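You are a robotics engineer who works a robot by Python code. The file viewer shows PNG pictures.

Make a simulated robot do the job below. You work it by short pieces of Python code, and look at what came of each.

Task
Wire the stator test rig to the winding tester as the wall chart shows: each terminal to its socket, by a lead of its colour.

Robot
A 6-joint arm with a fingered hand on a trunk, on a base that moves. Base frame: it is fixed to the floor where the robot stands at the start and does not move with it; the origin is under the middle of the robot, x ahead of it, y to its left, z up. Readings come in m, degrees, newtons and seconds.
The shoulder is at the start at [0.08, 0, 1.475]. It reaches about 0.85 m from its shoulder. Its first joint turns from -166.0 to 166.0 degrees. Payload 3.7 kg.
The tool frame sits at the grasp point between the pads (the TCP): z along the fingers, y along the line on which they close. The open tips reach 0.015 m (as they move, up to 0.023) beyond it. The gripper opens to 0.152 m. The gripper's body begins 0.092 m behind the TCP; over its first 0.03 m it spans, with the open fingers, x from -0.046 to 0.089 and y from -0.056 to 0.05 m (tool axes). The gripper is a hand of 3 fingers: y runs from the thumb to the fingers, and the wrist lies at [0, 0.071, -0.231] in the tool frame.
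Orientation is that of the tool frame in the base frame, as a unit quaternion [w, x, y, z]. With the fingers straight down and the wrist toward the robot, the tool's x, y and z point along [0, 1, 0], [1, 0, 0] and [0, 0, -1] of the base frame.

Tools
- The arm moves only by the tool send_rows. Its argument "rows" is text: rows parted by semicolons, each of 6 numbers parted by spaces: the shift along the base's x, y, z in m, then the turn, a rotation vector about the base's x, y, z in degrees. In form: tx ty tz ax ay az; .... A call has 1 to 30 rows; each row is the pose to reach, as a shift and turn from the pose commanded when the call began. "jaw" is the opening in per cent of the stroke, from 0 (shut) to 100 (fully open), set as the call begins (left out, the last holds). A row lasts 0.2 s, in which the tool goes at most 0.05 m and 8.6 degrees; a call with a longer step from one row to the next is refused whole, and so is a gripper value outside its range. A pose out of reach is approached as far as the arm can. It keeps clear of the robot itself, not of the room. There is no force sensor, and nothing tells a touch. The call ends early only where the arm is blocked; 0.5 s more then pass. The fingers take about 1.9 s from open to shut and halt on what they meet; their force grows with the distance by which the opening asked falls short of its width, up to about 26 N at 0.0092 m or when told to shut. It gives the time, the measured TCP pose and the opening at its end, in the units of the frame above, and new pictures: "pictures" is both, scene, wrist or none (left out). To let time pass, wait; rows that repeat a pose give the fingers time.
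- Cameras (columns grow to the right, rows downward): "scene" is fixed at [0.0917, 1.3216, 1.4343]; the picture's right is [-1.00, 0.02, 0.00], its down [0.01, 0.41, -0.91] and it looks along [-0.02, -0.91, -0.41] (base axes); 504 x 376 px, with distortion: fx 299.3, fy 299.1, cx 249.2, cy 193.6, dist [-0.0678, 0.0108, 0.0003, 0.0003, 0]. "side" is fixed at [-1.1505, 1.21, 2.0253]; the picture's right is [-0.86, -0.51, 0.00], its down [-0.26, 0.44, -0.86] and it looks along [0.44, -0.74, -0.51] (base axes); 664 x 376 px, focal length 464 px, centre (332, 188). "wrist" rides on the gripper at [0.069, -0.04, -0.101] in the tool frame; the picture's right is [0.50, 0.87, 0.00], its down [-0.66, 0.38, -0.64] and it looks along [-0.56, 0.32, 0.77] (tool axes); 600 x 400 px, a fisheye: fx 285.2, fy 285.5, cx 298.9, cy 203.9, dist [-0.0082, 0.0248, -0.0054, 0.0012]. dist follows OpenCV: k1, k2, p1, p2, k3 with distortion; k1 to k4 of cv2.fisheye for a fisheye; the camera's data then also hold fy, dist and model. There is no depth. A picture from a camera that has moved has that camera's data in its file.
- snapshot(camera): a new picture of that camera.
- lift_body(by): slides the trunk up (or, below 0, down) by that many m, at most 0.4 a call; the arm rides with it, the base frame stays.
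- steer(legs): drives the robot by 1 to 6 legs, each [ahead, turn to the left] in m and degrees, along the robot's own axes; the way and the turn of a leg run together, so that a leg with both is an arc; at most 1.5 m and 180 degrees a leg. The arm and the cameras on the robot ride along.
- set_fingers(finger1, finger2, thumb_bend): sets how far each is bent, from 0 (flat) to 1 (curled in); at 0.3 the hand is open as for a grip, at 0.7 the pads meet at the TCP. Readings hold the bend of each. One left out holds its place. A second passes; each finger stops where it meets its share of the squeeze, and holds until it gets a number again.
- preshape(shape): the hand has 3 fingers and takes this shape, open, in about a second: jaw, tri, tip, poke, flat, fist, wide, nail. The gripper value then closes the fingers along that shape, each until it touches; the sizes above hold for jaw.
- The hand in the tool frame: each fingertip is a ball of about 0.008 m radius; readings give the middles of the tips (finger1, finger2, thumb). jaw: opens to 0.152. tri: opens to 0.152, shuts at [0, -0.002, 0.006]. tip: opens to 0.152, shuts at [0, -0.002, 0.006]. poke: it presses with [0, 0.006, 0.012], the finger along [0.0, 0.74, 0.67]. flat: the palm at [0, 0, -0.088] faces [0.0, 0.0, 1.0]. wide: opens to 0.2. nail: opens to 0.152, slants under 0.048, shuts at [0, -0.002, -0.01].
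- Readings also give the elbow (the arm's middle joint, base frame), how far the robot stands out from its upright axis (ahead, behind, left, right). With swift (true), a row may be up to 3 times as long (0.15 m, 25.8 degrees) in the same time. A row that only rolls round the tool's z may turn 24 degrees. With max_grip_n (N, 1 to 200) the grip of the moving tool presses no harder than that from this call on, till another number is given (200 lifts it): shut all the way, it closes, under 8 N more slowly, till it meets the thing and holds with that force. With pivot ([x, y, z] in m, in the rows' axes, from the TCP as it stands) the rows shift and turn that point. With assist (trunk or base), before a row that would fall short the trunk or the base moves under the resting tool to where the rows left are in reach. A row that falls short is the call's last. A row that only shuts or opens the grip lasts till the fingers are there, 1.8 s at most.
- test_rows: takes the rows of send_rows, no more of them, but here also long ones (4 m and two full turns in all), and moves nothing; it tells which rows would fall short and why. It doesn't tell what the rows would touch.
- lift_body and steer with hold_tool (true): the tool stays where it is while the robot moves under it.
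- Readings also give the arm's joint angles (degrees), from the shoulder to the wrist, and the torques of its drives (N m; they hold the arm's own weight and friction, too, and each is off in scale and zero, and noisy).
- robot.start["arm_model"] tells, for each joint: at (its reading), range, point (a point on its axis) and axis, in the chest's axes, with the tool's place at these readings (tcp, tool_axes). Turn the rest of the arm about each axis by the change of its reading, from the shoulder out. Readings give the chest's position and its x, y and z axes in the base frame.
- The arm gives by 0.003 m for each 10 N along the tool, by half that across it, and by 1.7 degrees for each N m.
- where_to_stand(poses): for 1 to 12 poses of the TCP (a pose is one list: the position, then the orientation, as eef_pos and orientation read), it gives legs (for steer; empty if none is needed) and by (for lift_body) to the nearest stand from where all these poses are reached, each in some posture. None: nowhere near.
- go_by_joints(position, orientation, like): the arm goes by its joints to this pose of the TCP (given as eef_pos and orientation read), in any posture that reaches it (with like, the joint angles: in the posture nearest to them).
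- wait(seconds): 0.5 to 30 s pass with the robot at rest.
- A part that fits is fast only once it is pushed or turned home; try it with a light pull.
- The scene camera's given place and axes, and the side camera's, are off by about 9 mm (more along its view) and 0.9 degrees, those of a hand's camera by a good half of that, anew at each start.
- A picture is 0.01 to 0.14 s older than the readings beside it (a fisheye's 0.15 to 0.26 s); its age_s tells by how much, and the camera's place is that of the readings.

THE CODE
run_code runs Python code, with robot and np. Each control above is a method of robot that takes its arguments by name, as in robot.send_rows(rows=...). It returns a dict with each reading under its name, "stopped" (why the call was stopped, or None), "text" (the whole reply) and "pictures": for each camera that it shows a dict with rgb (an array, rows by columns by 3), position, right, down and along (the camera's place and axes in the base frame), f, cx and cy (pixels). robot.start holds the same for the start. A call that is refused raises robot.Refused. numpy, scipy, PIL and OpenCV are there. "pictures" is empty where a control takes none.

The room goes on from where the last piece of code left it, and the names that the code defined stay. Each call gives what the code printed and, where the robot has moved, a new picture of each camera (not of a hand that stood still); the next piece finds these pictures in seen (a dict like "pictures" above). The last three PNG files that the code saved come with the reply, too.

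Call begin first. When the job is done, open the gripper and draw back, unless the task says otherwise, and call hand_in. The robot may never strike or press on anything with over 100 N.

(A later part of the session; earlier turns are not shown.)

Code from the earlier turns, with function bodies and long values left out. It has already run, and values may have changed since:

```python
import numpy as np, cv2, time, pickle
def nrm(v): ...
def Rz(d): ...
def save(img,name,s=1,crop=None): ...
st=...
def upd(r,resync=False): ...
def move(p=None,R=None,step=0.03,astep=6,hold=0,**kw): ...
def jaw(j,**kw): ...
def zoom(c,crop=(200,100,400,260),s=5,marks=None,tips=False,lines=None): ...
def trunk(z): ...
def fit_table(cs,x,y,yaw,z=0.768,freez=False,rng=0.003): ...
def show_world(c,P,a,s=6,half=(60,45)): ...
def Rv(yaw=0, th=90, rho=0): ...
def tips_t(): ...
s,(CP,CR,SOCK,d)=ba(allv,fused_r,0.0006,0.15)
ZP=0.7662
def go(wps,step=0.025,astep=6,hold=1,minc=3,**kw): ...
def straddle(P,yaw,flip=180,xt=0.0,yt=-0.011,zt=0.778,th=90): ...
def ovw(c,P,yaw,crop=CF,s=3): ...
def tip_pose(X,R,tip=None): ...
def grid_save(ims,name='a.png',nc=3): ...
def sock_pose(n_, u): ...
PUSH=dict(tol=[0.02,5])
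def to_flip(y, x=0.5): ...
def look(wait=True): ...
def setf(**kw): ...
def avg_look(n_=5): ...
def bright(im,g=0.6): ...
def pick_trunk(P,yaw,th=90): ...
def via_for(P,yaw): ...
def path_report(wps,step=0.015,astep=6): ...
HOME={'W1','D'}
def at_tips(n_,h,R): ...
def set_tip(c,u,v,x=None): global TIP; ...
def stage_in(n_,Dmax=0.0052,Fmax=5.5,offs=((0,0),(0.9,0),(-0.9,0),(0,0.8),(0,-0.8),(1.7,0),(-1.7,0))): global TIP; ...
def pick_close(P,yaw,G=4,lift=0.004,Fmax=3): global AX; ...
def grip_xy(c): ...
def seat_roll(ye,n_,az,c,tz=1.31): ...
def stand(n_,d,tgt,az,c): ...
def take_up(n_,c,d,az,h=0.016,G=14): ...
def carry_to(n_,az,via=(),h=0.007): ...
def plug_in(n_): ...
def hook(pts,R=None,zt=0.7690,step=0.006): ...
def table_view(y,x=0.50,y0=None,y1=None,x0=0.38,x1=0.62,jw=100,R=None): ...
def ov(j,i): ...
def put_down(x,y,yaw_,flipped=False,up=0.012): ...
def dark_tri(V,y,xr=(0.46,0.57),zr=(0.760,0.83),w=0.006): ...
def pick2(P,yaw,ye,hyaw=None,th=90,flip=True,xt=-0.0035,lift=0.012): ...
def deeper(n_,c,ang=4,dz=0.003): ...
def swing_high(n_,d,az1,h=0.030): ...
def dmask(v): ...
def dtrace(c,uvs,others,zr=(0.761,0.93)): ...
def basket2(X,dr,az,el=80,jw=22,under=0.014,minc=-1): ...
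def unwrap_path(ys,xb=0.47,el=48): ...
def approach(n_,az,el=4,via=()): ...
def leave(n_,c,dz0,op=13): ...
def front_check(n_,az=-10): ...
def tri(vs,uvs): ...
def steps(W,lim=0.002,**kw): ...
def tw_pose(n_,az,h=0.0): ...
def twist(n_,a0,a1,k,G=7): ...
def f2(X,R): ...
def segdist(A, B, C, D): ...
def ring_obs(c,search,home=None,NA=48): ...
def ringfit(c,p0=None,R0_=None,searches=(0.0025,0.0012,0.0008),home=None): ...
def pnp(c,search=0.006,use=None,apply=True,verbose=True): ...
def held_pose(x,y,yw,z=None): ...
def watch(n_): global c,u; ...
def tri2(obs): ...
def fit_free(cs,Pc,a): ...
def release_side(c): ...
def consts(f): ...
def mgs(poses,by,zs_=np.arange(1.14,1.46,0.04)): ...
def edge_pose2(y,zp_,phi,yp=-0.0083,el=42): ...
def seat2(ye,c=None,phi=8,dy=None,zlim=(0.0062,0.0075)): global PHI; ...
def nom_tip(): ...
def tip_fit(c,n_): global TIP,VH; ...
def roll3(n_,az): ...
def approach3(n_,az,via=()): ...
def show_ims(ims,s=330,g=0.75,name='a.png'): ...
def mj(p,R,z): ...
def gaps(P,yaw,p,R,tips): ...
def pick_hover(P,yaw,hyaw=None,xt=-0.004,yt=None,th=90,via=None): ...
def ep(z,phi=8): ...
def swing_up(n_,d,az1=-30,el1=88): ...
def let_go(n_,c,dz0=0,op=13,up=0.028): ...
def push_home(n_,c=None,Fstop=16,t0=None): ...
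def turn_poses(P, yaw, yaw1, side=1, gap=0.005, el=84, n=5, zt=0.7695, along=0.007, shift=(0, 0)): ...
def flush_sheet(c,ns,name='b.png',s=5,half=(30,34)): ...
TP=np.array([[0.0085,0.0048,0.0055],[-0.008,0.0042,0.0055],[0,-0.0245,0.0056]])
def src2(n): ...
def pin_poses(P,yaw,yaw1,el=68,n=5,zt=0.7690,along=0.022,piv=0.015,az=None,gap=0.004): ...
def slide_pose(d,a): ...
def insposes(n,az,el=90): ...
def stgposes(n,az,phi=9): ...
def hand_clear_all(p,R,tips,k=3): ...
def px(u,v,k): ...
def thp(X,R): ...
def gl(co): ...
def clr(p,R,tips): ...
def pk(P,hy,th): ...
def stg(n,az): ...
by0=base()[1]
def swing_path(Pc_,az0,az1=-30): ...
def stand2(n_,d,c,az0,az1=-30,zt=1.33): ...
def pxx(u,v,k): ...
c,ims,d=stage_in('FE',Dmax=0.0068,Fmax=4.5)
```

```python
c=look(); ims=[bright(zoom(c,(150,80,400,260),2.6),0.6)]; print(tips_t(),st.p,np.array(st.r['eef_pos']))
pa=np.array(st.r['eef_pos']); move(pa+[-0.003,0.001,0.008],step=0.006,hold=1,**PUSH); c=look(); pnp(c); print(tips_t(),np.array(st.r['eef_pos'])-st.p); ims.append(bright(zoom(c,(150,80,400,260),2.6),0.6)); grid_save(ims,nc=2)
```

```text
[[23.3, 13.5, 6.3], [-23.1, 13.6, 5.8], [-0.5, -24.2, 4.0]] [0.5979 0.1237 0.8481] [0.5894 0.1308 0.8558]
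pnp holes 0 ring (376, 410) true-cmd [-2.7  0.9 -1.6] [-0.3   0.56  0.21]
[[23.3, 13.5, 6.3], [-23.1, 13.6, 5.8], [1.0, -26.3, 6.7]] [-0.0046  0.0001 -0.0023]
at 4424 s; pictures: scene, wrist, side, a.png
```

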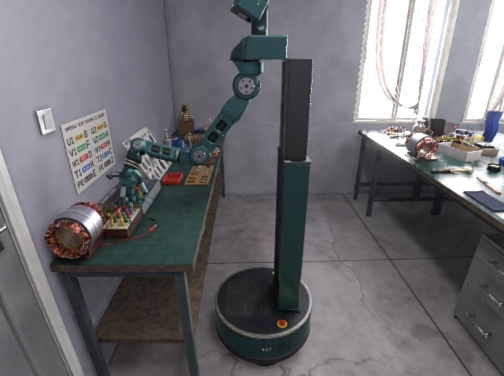

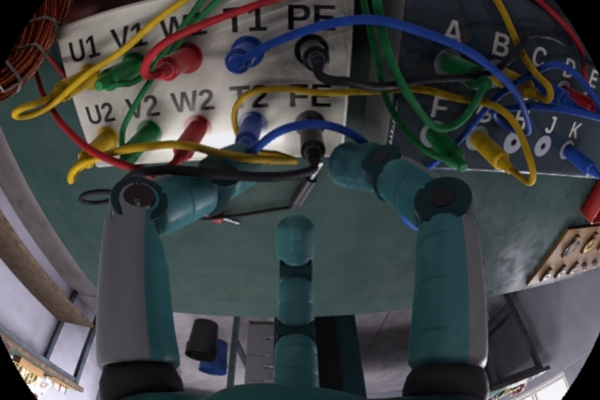

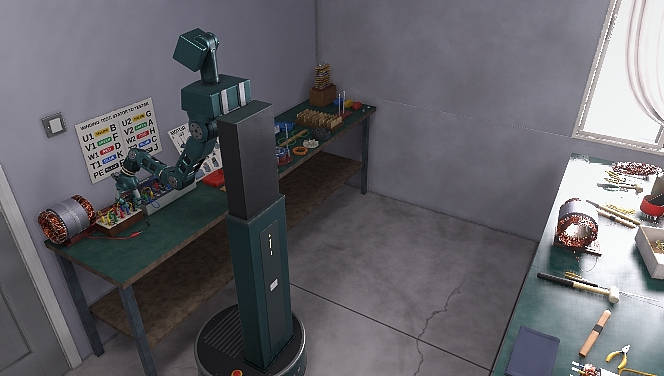

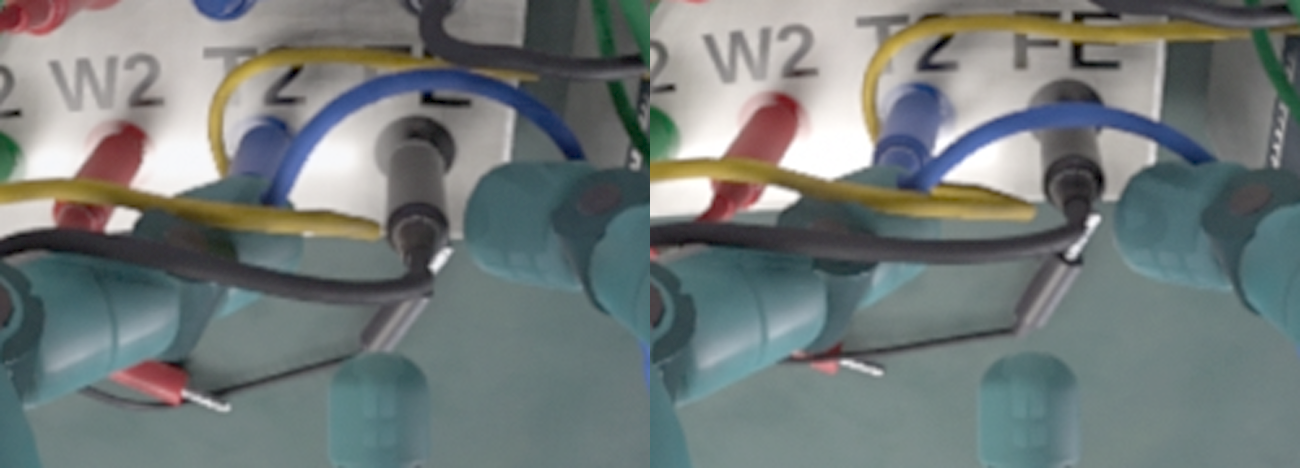

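```python
move(st.p+[-0.012,0,0.002],step=0.006,hold=1,**PUSH); c=look(); pnp(c); print(tips_t(),np.array(st.r['eef_pos'])-st.p); save(bright(zoom(c,(150,60,400,260),3),0.6),'a.png')
print(src2('at_tips'),src2('grip_xy'))
tG=np.array([[0.0105,0.006,0.0055],[-0.0095,0.0055,0.005],[0,-0.0125,0.006]])
for el in (90,82,74):
    for az in (-10,0,10,20,30):
        R_=Rv(az,el); p_=at_tips('FE',0.0476-0.0186-0.0065,R_)
        print(el,az,mgs([(p_-[0,0,0.01],R_),(p_+[0,0,0.03],R_)],by0),hand_clear_all(p_,R_,tG,k=2))
```

```text
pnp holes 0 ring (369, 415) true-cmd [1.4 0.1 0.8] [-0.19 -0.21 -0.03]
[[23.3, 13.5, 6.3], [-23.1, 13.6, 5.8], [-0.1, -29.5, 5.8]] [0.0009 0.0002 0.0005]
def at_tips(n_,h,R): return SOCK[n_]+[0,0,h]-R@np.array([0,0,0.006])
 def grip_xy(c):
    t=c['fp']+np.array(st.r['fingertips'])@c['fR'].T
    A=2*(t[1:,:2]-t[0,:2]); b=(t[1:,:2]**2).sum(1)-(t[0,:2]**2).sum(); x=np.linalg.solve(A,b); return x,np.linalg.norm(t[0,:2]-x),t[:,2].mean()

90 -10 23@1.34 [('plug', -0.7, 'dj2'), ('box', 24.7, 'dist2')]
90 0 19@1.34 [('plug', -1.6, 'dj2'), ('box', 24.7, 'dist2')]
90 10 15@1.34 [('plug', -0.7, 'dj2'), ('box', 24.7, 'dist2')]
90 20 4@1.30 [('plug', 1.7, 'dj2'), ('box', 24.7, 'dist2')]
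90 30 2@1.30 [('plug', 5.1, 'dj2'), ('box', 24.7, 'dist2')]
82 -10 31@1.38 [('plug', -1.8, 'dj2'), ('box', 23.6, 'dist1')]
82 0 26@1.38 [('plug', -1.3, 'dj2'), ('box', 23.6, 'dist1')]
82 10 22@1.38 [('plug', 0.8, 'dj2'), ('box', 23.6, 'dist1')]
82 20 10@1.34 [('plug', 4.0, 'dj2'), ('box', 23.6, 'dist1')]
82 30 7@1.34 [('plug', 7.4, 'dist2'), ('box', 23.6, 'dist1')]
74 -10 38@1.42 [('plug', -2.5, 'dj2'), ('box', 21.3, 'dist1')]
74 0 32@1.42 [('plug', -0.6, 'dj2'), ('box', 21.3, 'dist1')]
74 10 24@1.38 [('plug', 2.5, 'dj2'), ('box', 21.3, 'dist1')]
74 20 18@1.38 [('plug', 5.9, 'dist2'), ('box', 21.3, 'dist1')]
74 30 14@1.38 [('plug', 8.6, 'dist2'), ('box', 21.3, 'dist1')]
at 4426 s; pictures: scene, wrist, side, a.png
```

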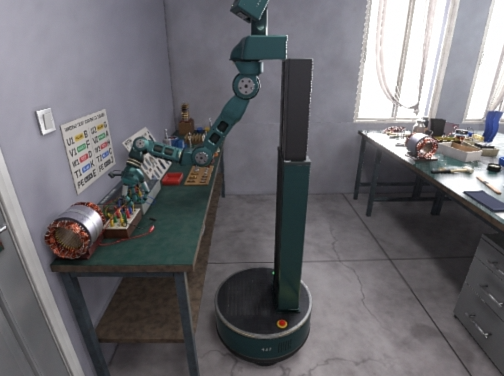

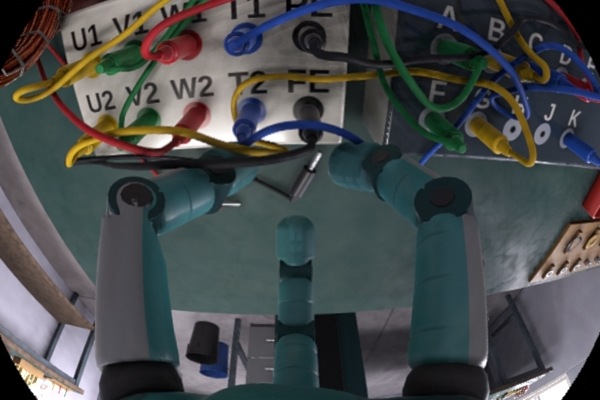

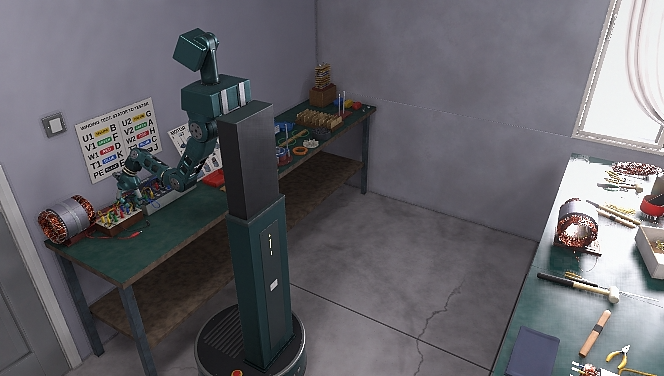

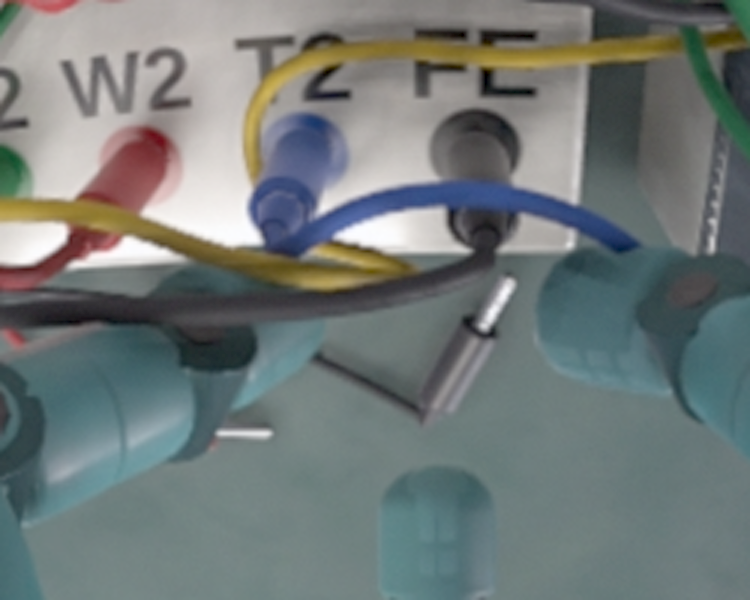

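```python
trunk(1.37)
def cen(dx,dy,z,az,el): R_=Rv(az,el); return (np.array([SOCK['FE'][0]+dx,SOCK['FE'][1]+dy,z])-R_@np.array([0,0,0.006]),R_)
W=[cen(-0.022,0.003,0.858,-30,84),cen(-0.016,0.002,0.858,-17,81),cen(-0.010,0.001,0.858,-4,79),cen(-0.004,0,0.858,10,78),cen(-0.001,0,0.856,22,78)]
path_report(W); ims=[]
for w in W:
    ok=steps([w],step=0.006,astep=4,minc=-3); ims.append(bright(zoom(look(),(190,80,400,260),1.8),0.6))
    if np.linalg.norm(np.array(st.r['eef_pos'])-st.p)>0.0035: print('resist'); break
grid_save(ims,nc=3)
```

```text
margins [38, 34, 28, 22] jump 6 (11.1, 'dist2', 'plug')
[0.576 0.126 0.864] [ 0.5 -0.7  0.4]
[0.582 0.125 0.864] [-1.2 -0.2 -0.2]
[0.588 0.124 0.864] [-0.4 -0.   0.3]
[0.594 0.122 0.864] [-0.5 -0.4  0.2]
[0.597 0.122 0.862] [ 0.2 -0.5  0.4]
at 4435 s; pictures: scene, wrist, side, a.png
```

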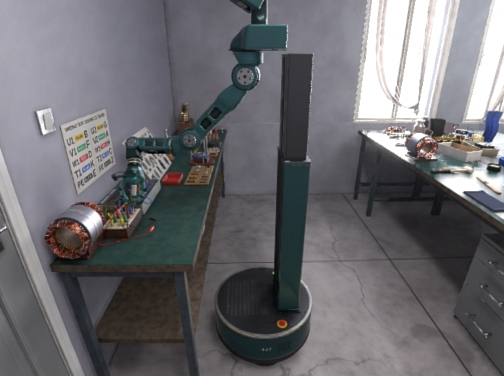

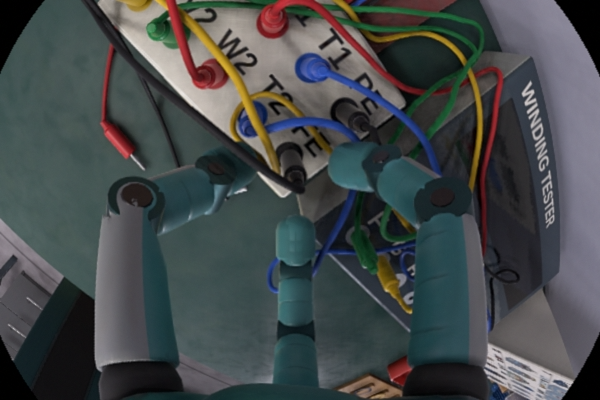

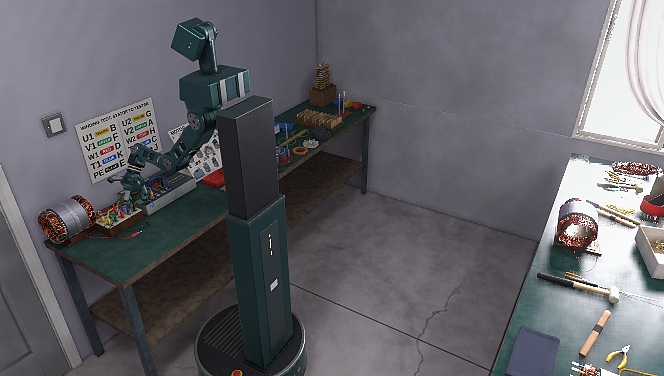

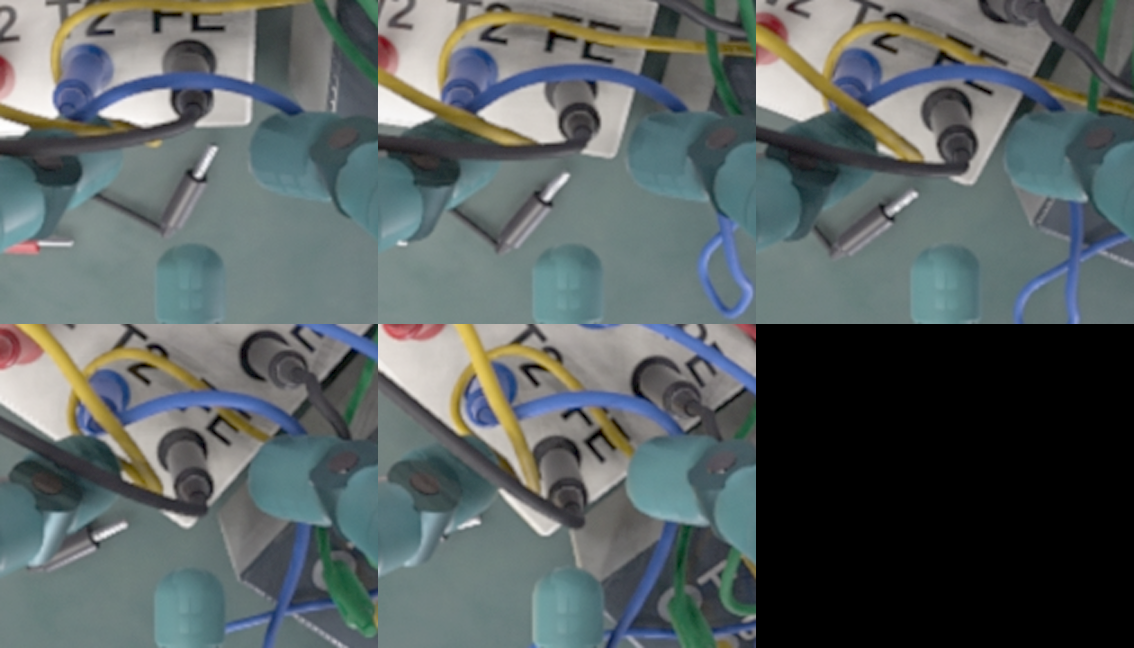

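```python
ok=steps([cen(0,0,0.848,22,78),cen(0,0,0.8395,22,78)],step=0.005,minc=-5); c=avg_look(2); pnp(c); ims=[bright(zoom(c,(210,100,390,260),3),0.6)]
jaw(14,max_grip_n=4); c=avg_look(2); print(tips_t()); ims.append(bright(zoom(c,(210,100,390,260),3),0.6)); grid_save(ims,nc=2)
```

```text
[0.598 0.122 0.854] [-0.3 -0.3  1.4]
[0.598 0.122 0.845] [-2.4  0.1  0.7]
pnp holes 0 ring (197, 217) true-cmd [-1.5 -0.7  0.9] [ 0.42 -0.22 -0.22]
[[17.0, 10.1, 6.2], [-15.5, 8.5, 5.8], [0.5, -18.3, 7.1]]
at 4439 s; pictures: scene, wrist, side, a.png
```

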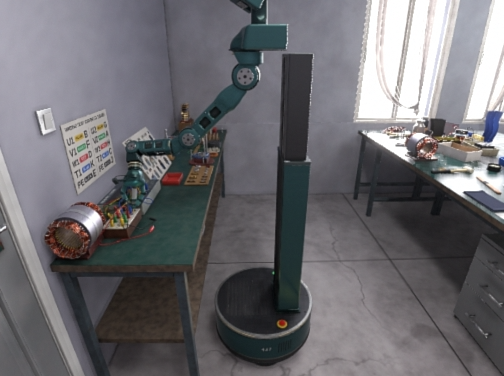

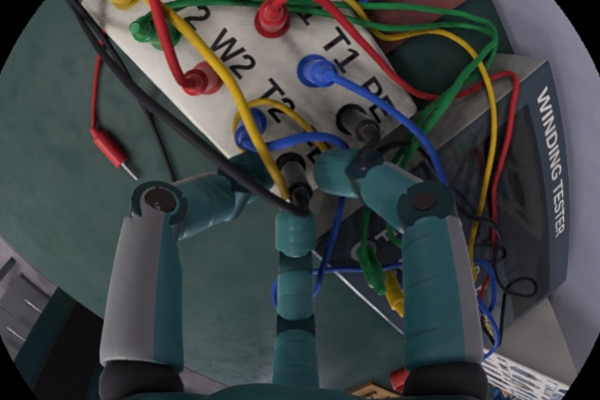

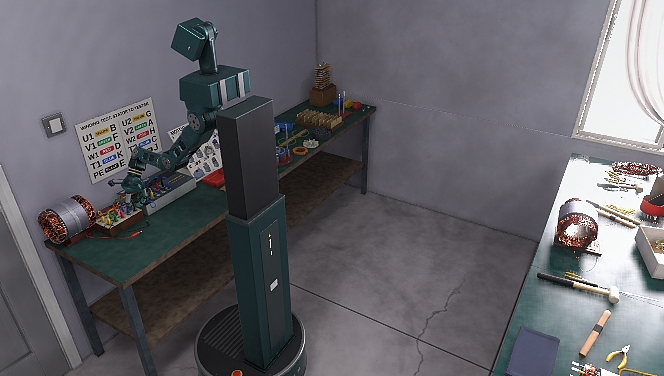

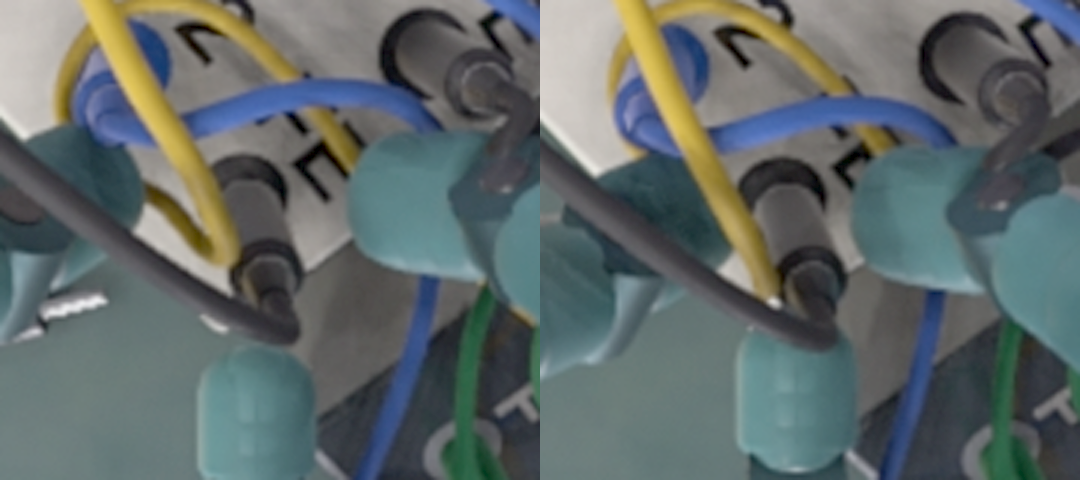

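```python
move(st.p+[0.001,0,-0.001],hold=1,**PUSH)
jaw(0,max_grip_n=4); upd(robot.wait(seconds=0.5)); c=avg_look(2); pnp(c); x_,r_,z_=grip_xy(c); print((x_-SOCK['FE'][:2])*1000,r_,z_,tips_t())
print(((c['fp']+np.array(st.r['fingertips'])@c['fR'].T-SOCK['FE'])*1000).round(1))
save(bright(zoom(c,(230,120,370,240),5),0.6),'a.png')
```

```text
pnp holes 0 ring (167, 178) true-cmd [-1.2  0.   1.3] [ 0.28 -0.14 -0.19]
[0.1083 0.4961] 0.012938242714755662 0.838807741837949 [[11.6, 6.3, 7.2], [-11.2, 6.3, 7.2], [-0.4, -13.2, 6.8]]
[[12.9 -1.5 30.9]
 [-7.8 -9.7 26.1]
 [-5.3 12.2 28.8]]
at 4442 s; pictures: scene, wrist, side, a.png
```

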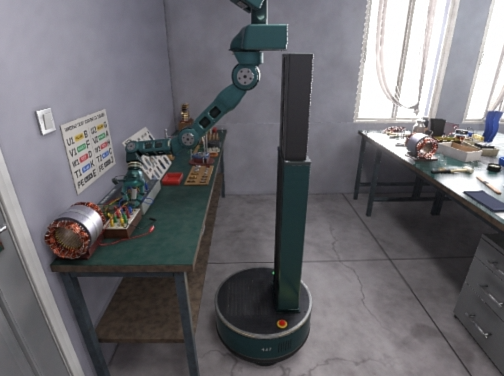

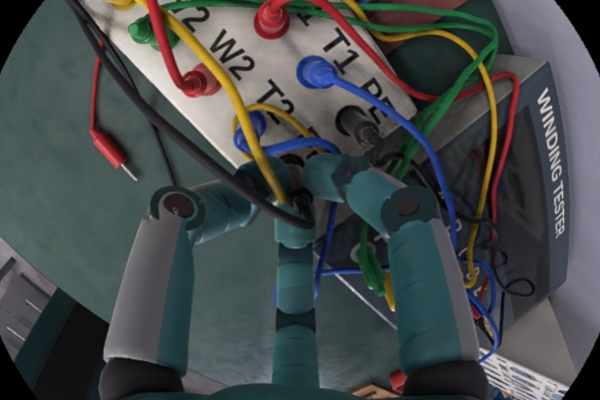

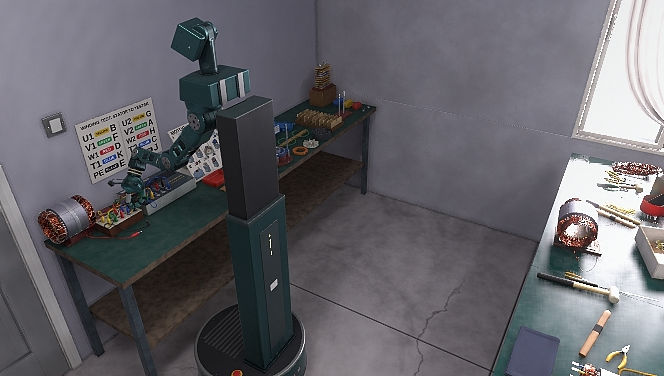

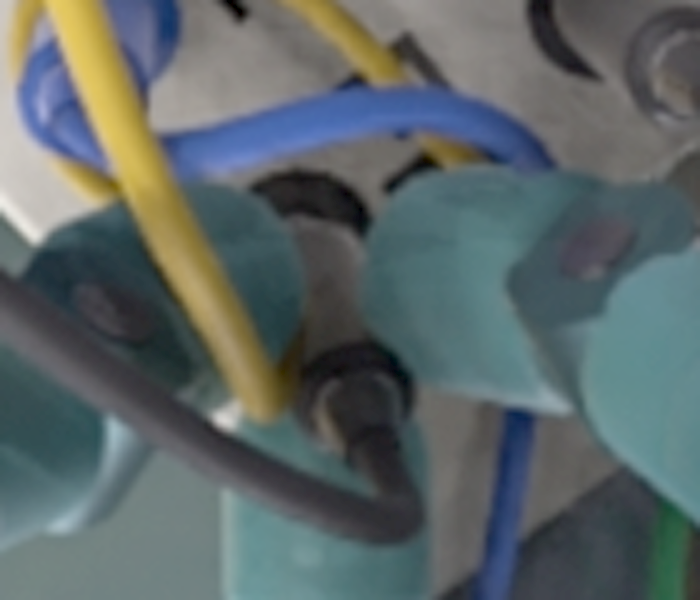

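```python
jaw(0,max_grip_n=9); c=look(); pnp(c,verbose=False); x_,r_,z_=grip_xy(c); up_=nrm(np.r_[x_,z_]-SOCK['FE'])
TIP=c['fR'].T@(SOCK['FE']-up_*0.0105-c['fp']); GC=c['fR'].T@(np.r_[x_,z_]-c['fp']); print((TIP*1000).round(1),tips_t())
jaw(0,max_grip_n=14)
c,t0,D_,dz0=push_home('FE'); save(bright(zoom(c,(230,120,370,240),5),0.6),'a.png')
```

```text
[-8.5 -0.3 45.2] [[11.6, 6.3, 7.2], [-11.2, 6.3, 7.2], [0.0, -10.4, 7.3]]
start [ -0.3   0.5 -10.7] dev [-1.2 -0.   1. ] F [-0.   0.3 -1. ] 
10.7:0N 11.1:3N 11.6:5N 12.5:8N 13.3:12N 13.8:15N 14.4:19N 14.6:20N 16.4:18N 19.6:10N 19.9:9N 20.0:11N 20.4:13N 20.8:18N 
 (-0.2,0.4) (0.3,0.3) (0.8,0.7) (0.5,0.8) (0.6,0.9) (0.9,1.0) W (1.0,1.1) (0.5,1.7) (-0.2,1.4) (0.0,0.9) (-0.0,1.2) (0.2,1.5) (0.3,1.4) [[10.6, 5.6, 6.1], [-10.5, 5.4, 5.5], [0.5, -10.6, 5.6]]
at 4460 s; pictures: scene, wrist, side, a.png
```

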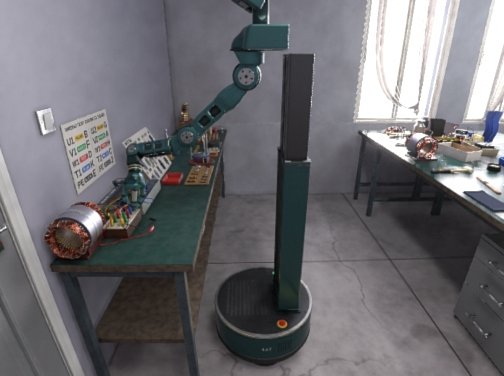

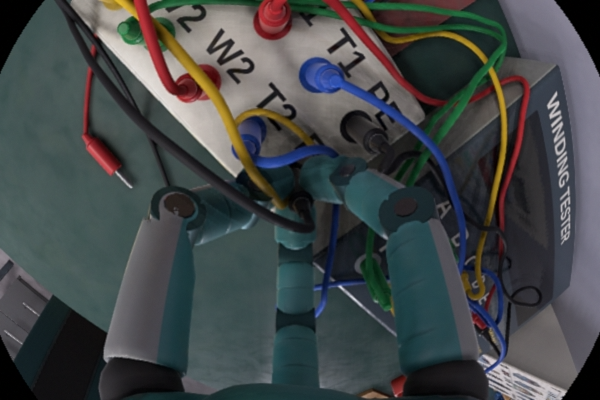

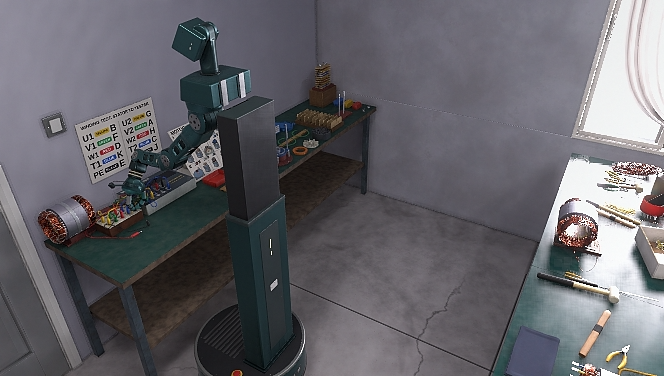

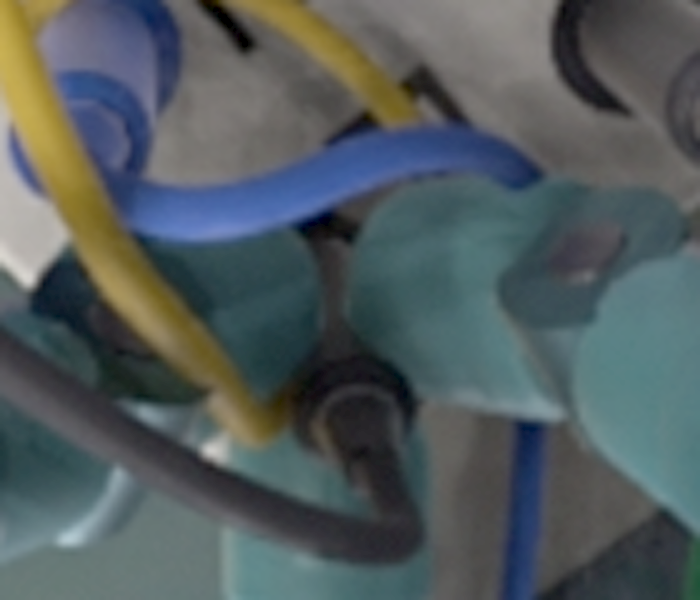

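```python
move(st.p+[0,0,max(0,(c['fp']-c['cp'])[2]-dz0-0.0005)],step=0.005,hold=1,**PUSH); jaw(11); HOME.add('FE'); c=look(); ims=[bright(zoom(c,(190,90,400,260),1.8),0.6)]
p1=st.p.copy(); Rr_=st.R.copy()
for dv,op in (([-0.002,0,0.010],16),([-0.005,0,0.022],24),([-0.008,0,0.036],None),([-0.012,0,0.055],None)):
    ok=steps([(p1+dv,Rr_)],step=0.006,minc=-8)
    if op: jaw(op)
    ims.append(bright(zoom(look(),(190,90,400,260),1.8),0.6))
    if np.linalg.norm(np.array(st.r['eef_pos'])-st.p)>0.004: print('resist'); break
grid_save(ims,nc=3)
```

```text
[0.597 0.121 0.844] [-1.2 -1.1 -0.9]
[0.594 0.121 0.856] [-1.5 -0.2  0.9]
[0.591 0.121 0.87 ] [-1.8 -0.4 -0. ]
[0.587 0.121 0.889] [ 0.  -1.1  0.2]
at 4470 s; pictures: scene, wrist, side, a.png
```

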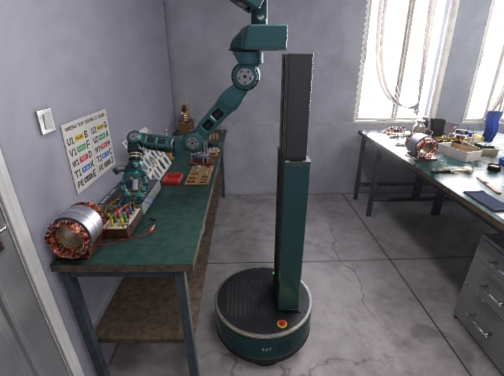

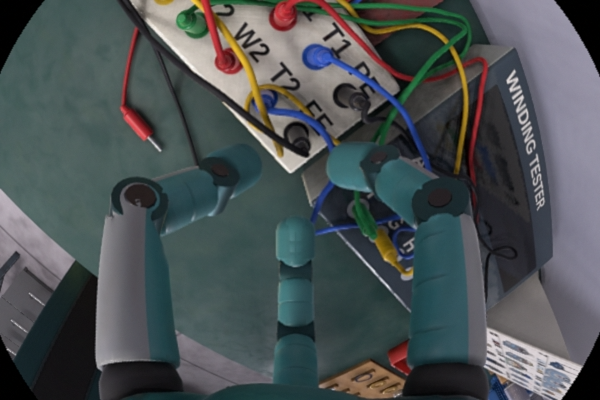

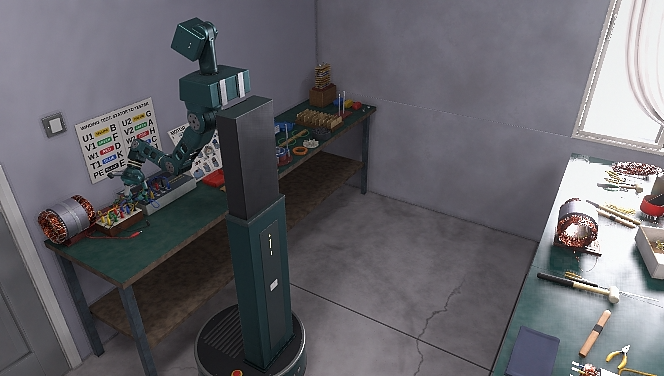

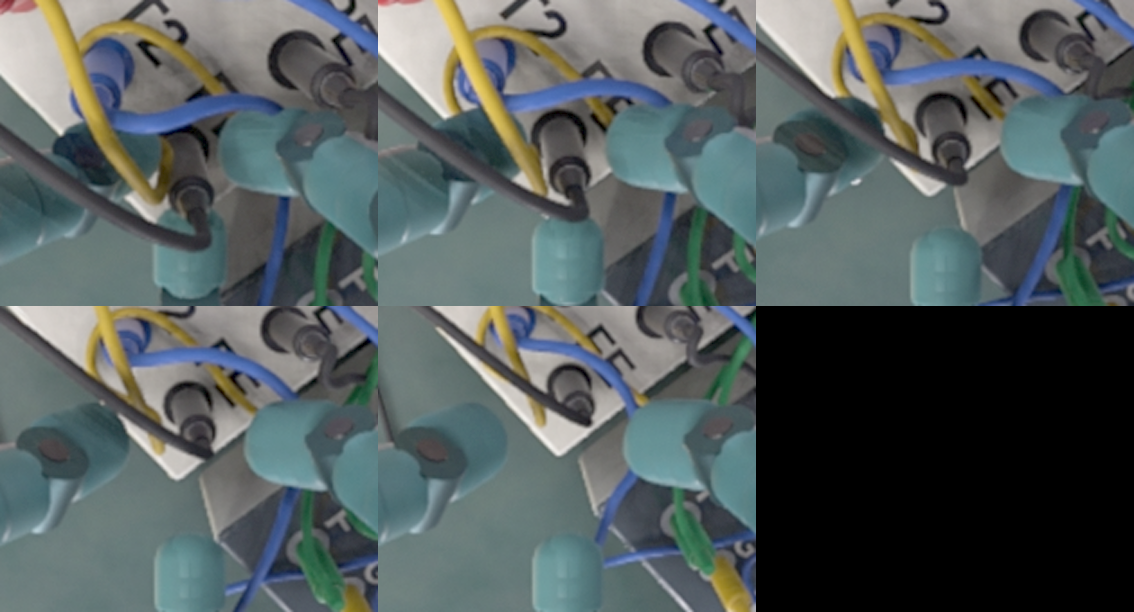

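```python
go([(st.p+[-0.015,0,0.03],Rv(0,70))],step=0.015)
c=front_check('FE'); cF=c
save(np.hstack([bright(show_world(c,*sock_pose(k,(18.6,0,0)),s=5,half=(35,40)),0.55) for k in ('FE','T2','W2','PE')]),'b.png')
go([([0.50,0.16,0.93],Rv(-5,40))],step=0.03)
c=table_view(0.21,x=0.48,x0=0.38,x1=0.64,y0=0.06,y1=0.42)
```

```text
pnp holes 2 ring (352, 378) true-cmd [-1.1  0.2 -0.7] [-0.15 -0.51 -0.12]
pnp holes 0 ring (217, 248) true-cmd [-0.4  0.1  0.7] [0.11 0.   0.07]
at 4481 s; pictures: scene, wrist, side, b.png, a.png
```

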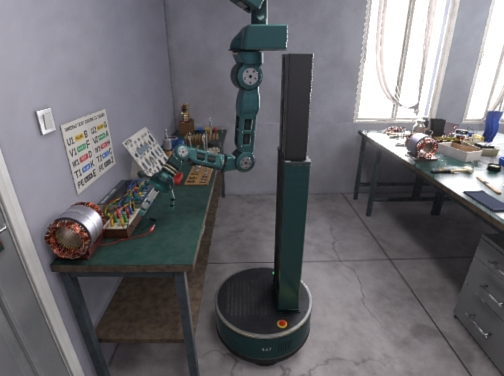

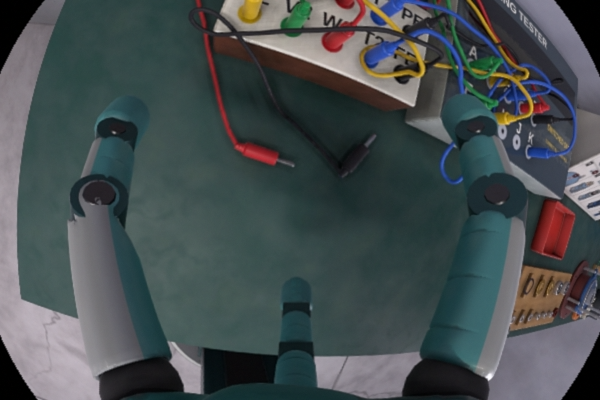

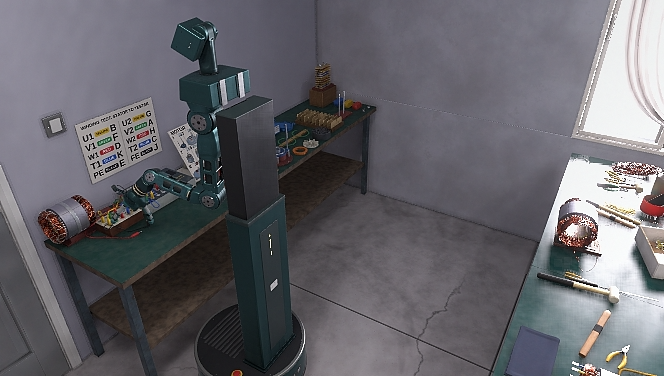

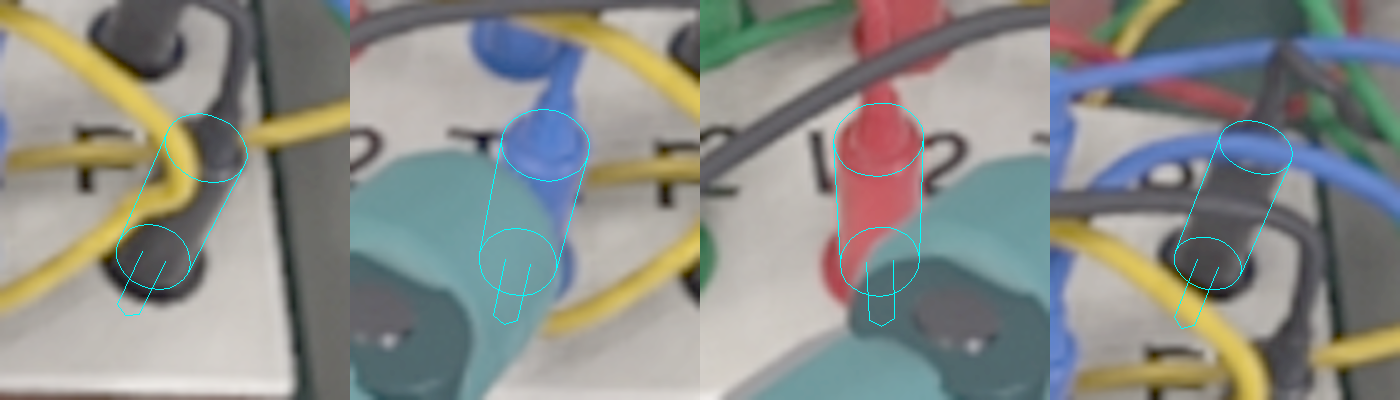

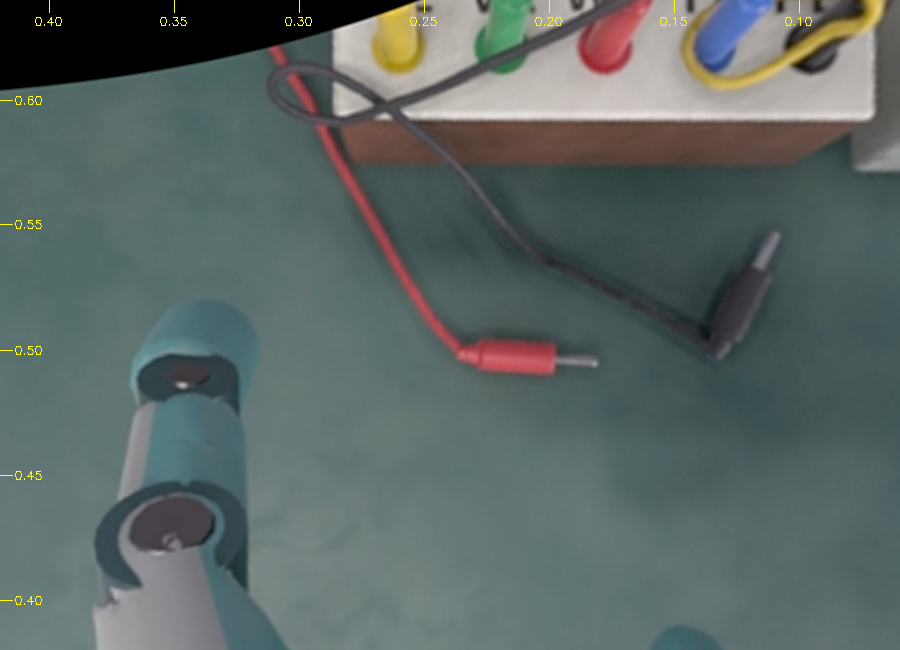

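```python
Pb2,yb2,s_=fit_table([c],0.518,0.122,-28,z=ZP); print(Pb2,yb2,s_)
Pr2,yr2,s_=fit_table([c],0.497,0.213,-93,z=ZP); print(Pr2,yr2,s_)
for Pq,yq in (([0.518,0.122,0.766],-28),([0.48,0.10,0.766],-25),([0.46,0.03,0.766],-25),([0.47,-0.05,0.766],-30),([0.50,-0.11,0.766],-38)):
    print(Pq,[(th,mgs([straddle(np.array(Pq),yq,xt=0.002,yt=-0.0105,zt=z,th=th) for z in (0.80,0.765)],by0)) for th in (85,75)])
for yq in (-93,-70,-50):
    print('red',yq,[(fl,mgs([straddle(Pr2,yq,flip=fl,xt=0.002,yt=-0.0105,zt=z,th=88) for z in (0.80,0.765)],by0)) for fl in (180,0)])
```

```text
[0.5175 0.1242 0.7662] -26.396640493356017 2.3855316853695734
[0.4975 0.2138 0.7662] -94.03933124237025 3.225207643692192
[0.518, 0.122, 0.766] [(85, '5@1.38'), (75, '10@1.38')]
[0.48, 0.1, 0.766] [(85, '14@1.42'), (75, '15@1.42')]
[0.46, 0.03, 0.766] [(85, '16@1.42'), (75, '27@1.46')]
[0.47, -0.05, 0.766] [(85, '22@1.42'), (75, '25@1.42')]
[0.5, -0.11, 0.766] [(85, '17@1.38'), (75, '21@1.38')]
red -93 [(180, '-13@1.30'), (0, '31@1.46')]
red -70 [(180, '-15@1.30'), (0, '-6@1.14')]
red -50 [(180, '-13@1.30'), (0, '30@1.46')]
at 4481 s; pictures: none, as the robot has not moved
```

```python
P,yaw=Pb2,yb2
print([(hy,th,mgs([straddle(P,hy,xt=0.002,yt=-0.0105,zt=z,th=th) for z in (0.808,0.765)],by0),gaps(P,yaw,*straddle(P,hy,xt=0.002,yt=-0.0105,zt=0.77,th=th),TP)) for hy in (-22,-18) for th in (85,80)])
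jaw(20); to_flip(0.13); print(pick_trunk(P,-19,82))
c,P,yaw=pick_hover(P,yaw,hyaw=-19,xt=0.002,via=via_for(P,-19),th=82); save(bright(ovw(c,P,yaw),0.6),'a.png')
```

```text
[(-22, 85, '10@1.38', [np.float64(0.8), np.float64(1.4), np.float64(-0.2)]), (-22, 80, '10@1.38', [np.float64(0.8), np.float64(1.4), np.float64(-0.2)]), (-18, 85, '11@1.38', [np.float64(0.2), np.float64(2.0), np.float64(-0.4)]), (-18, 80, '11@1.38', [np.float64(0.2), np.float64(2.0), np.float64(-0.4)])]
trunk 1.40 margin 15 (now 1.37: 9)
14.80372292690042
plug [0.5185 0.1248 0.7662] yaw -26.7 score 2.67
clearance at surface (7.9, 'kn1', 'box')
at 4497 s; pictures: scene, wrist, side, a.png
```

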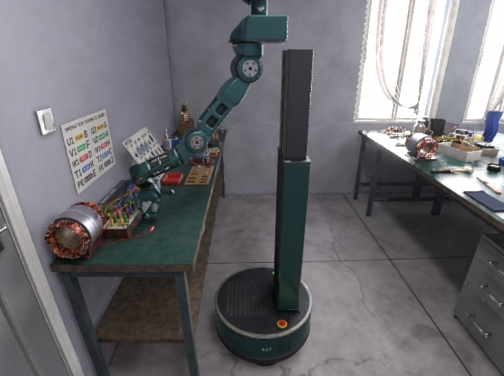

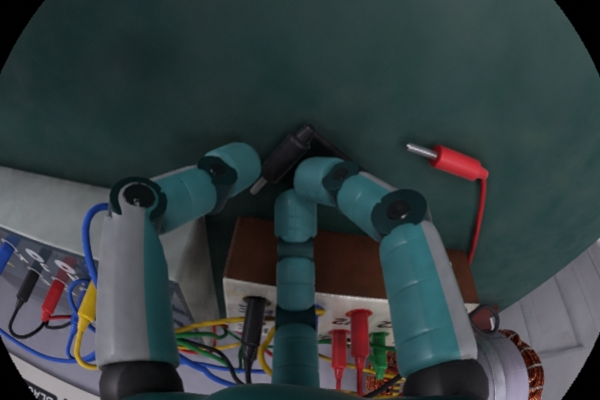

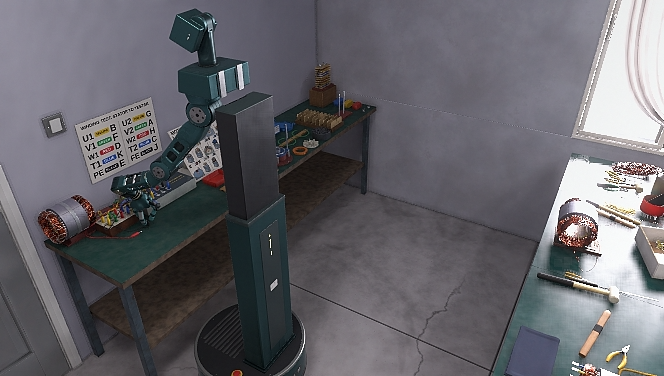

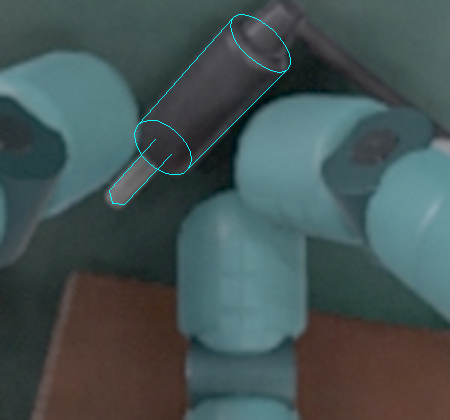

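```python
c,ims,held=pick_close(P,yaw,lift=0.002)
grid_save([bright(cv2.resize(i,(330,308)),0.6) for i in ims],nc=3)
zt0=(st.p+st.R@[0.002,-0.0105,0.006])[2]; print(zt0)
def sl(x,y,hy,dz=0,th=82,flip=180,xt=0.002): return straddle(np.array([x,y,0]),hy,flip=flip,xt=xt,yt=-0.0105,zt=zt0+dz,th=th)
W=[sl(0.49,0.115,-20,0.002),sl(0.462,0.07,-22,0.003),sl(0.455,0.01,-25,0.003),sl(0.462,-0.05,-30,0.003),sl(0.48,-0.10,-36,0.002),sl(0.49,-0.125,-40,0)]
path_report(W)
```

```text
down at 0.7679927250750678 [0.7677 0.7689 0.7687] [-1.5 -0.2  3. ]
plug [0.5176 0.125  0.7662] yaw -26.8 score 2.70 tool [  3.4 -10.9   9.5]
[[6.0, 2.7, 6.5], [-6.8, 3.2, 6.3], [0.1, -19.7, 5.0]]
[[6.6, 2.7, 7.5], [-6.8, 3.2, 6.3], [0.1, -19.7, 5.0]]
HELD
0.7722143788731476
margins [23, 18, 18, 19, 21, 24, 27, 27] jump 10 (11.3, 'dist0', 'table')
at 4506 s; pictures: scene, wrist, side, a.png
```

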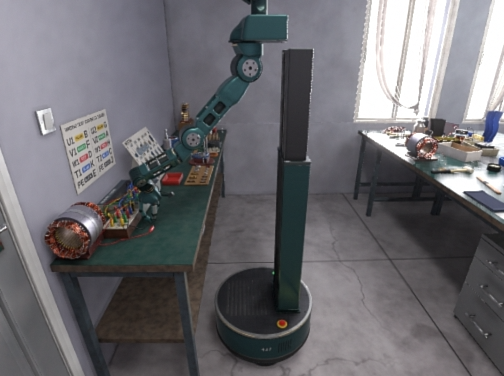

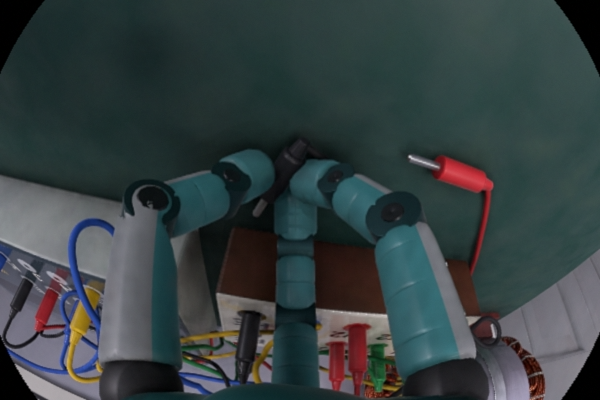

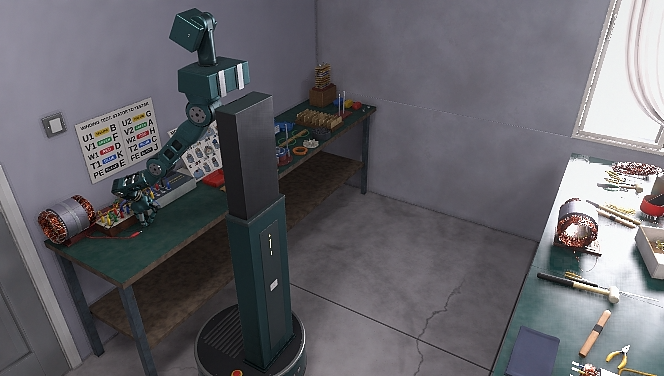

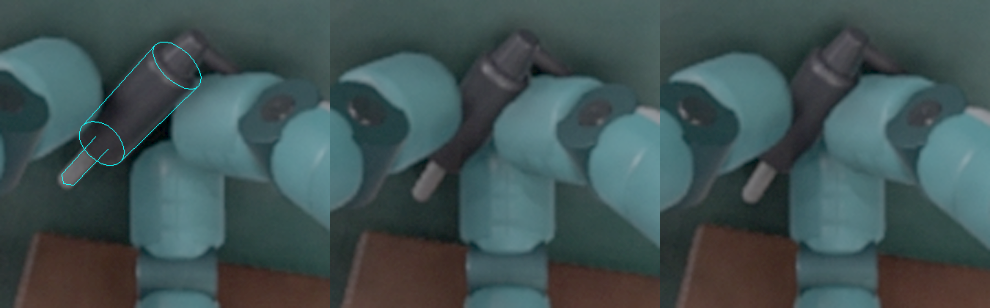

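```python
ims=[]
for w in W:
    go([w],step=0.008,astep=4,minc=0); c=look(); ims.append(cv2.resize(bright(c['rgb'],0.7),(450,300))); print(np.round(w[0],3),((np.array(st.r['eef_pos'])-st.p)*1000).round(1),tips_t())
    if c['tips'][2,1]>-0.0165: print('LOST'); break
grid_save(ims,nc=3)
```

```text
[0.495 0.124 0.78 ] [ 1.7 -0.1  0.5] [[6.6, 2.7, 7.5], [-6.8, 3.2, 6.3], [0.1, -19.7, 5.0]]
[0.467 0.079 0.781] [ 0.2  0.1 -0.1] [[6.6, 2.7, 7.5], [-6.8, 3.2, 6.3], [0.1, -19.7, 5.0]]
[0.46  0.019 0.781] [-0.1 -0.5 -0. ] [[6.6, 2.7, 7.5], [-7.4, 3.5, 6.6], [-0.8, -18.9, 6.2]]
[ 0.468 -0.041  0.781] [ 1.2 -0.6  0.7] [[6.6, 2.7, 7.5], [-7.4, 3.5, 6.6], [-0.8, -18.9, 6.2]]
[ 0.487 -0.092  0.78 ] [ 1.  -1.3  0.6] [[6.6, 2.7, 7.5], [-7.4, 3.5, 6.6], [-0.8, -18.9, 6.2]]
[ 0.498 -0.118  0.778] [ 1.2 -0.4 -0. ] [[6.6, 2.7, 7.5], [-7.4, 3.5, 6.6], [-0.8, -18.9, 6.2]]
at 4521 s; pictures: scene, wrist, side, a.png
```

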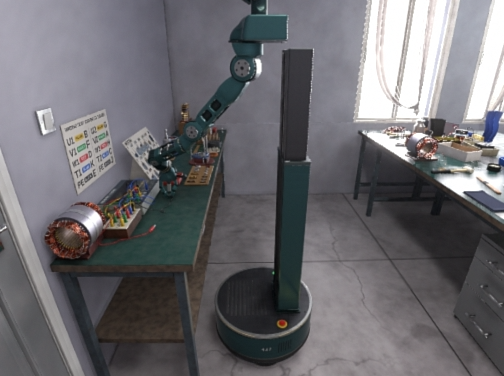

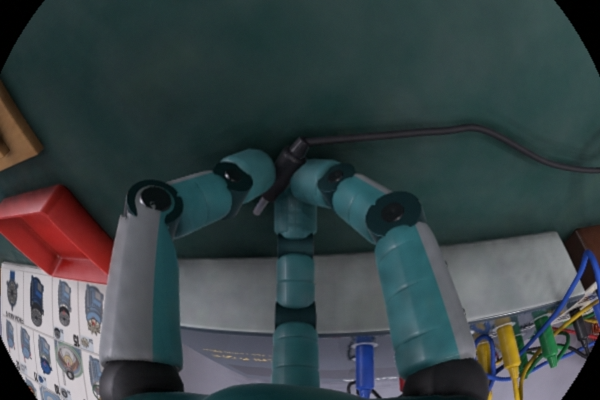

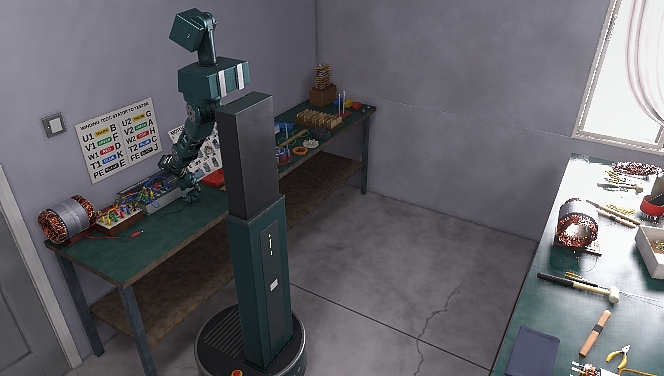

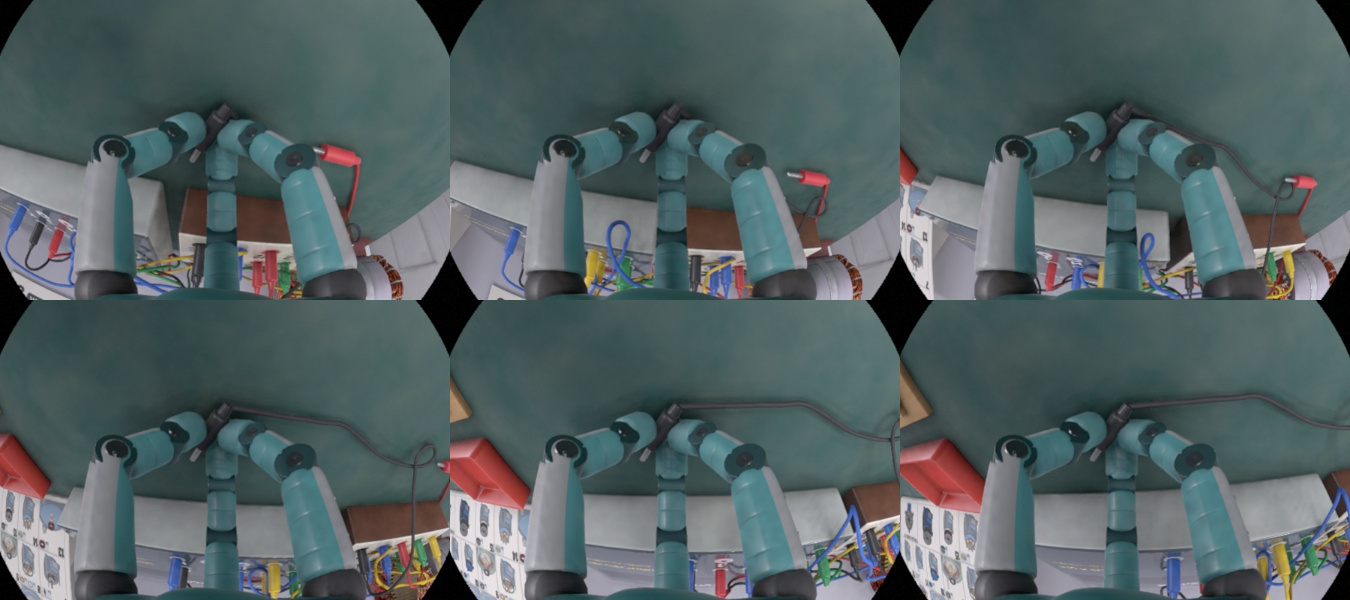

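```python
move(st.p+[0,0,-0.0025],hold=1)
setf(finger1=0.70,finger2=0.70,thumb_bend=0.605)
move(st.p+[0,0,0.018],step=0.006,hold=1); c=look(); pnp(c)
Pb2,yb2,s_=fit_table([c],0.49,-0.125,-40,z=ZP); print(Pb2,yb2,s_)
go([([0.49,-0.10,0.87],Rv(0,60)@Rz(-180)),([0.52,-0.10,0.90],Rv(0,25)@Rz(-175)),(None,Rv(0,25)@Rz(-120)),(None,Rv(0,25)@Rz(-60)),(None,Rv(0,25)),([0.50,0.05,0.94],Rv(-5,45))],step=0.04,astep=8)
c=table_view(0.14,x=0.48,x0=0.38,x1=0.64,y0=-0.06,y1=0.34)
```

```text
pnp holes 0 ring (134, 159) true-cmd [ 0.6 -0.7  0.3] [ 0.12 -0.12 -0.17]
[ 0.4921 -0.1245  0.7662] -40.542010051867734 2.780987878993545
pnp holes 0 ring (258, 285) true-cmd [ 1.7 -0.7  0.6] [ 0.08  0.16 -0.05]
at 4537 s; pictures: scene, wrist, side, a.png
```

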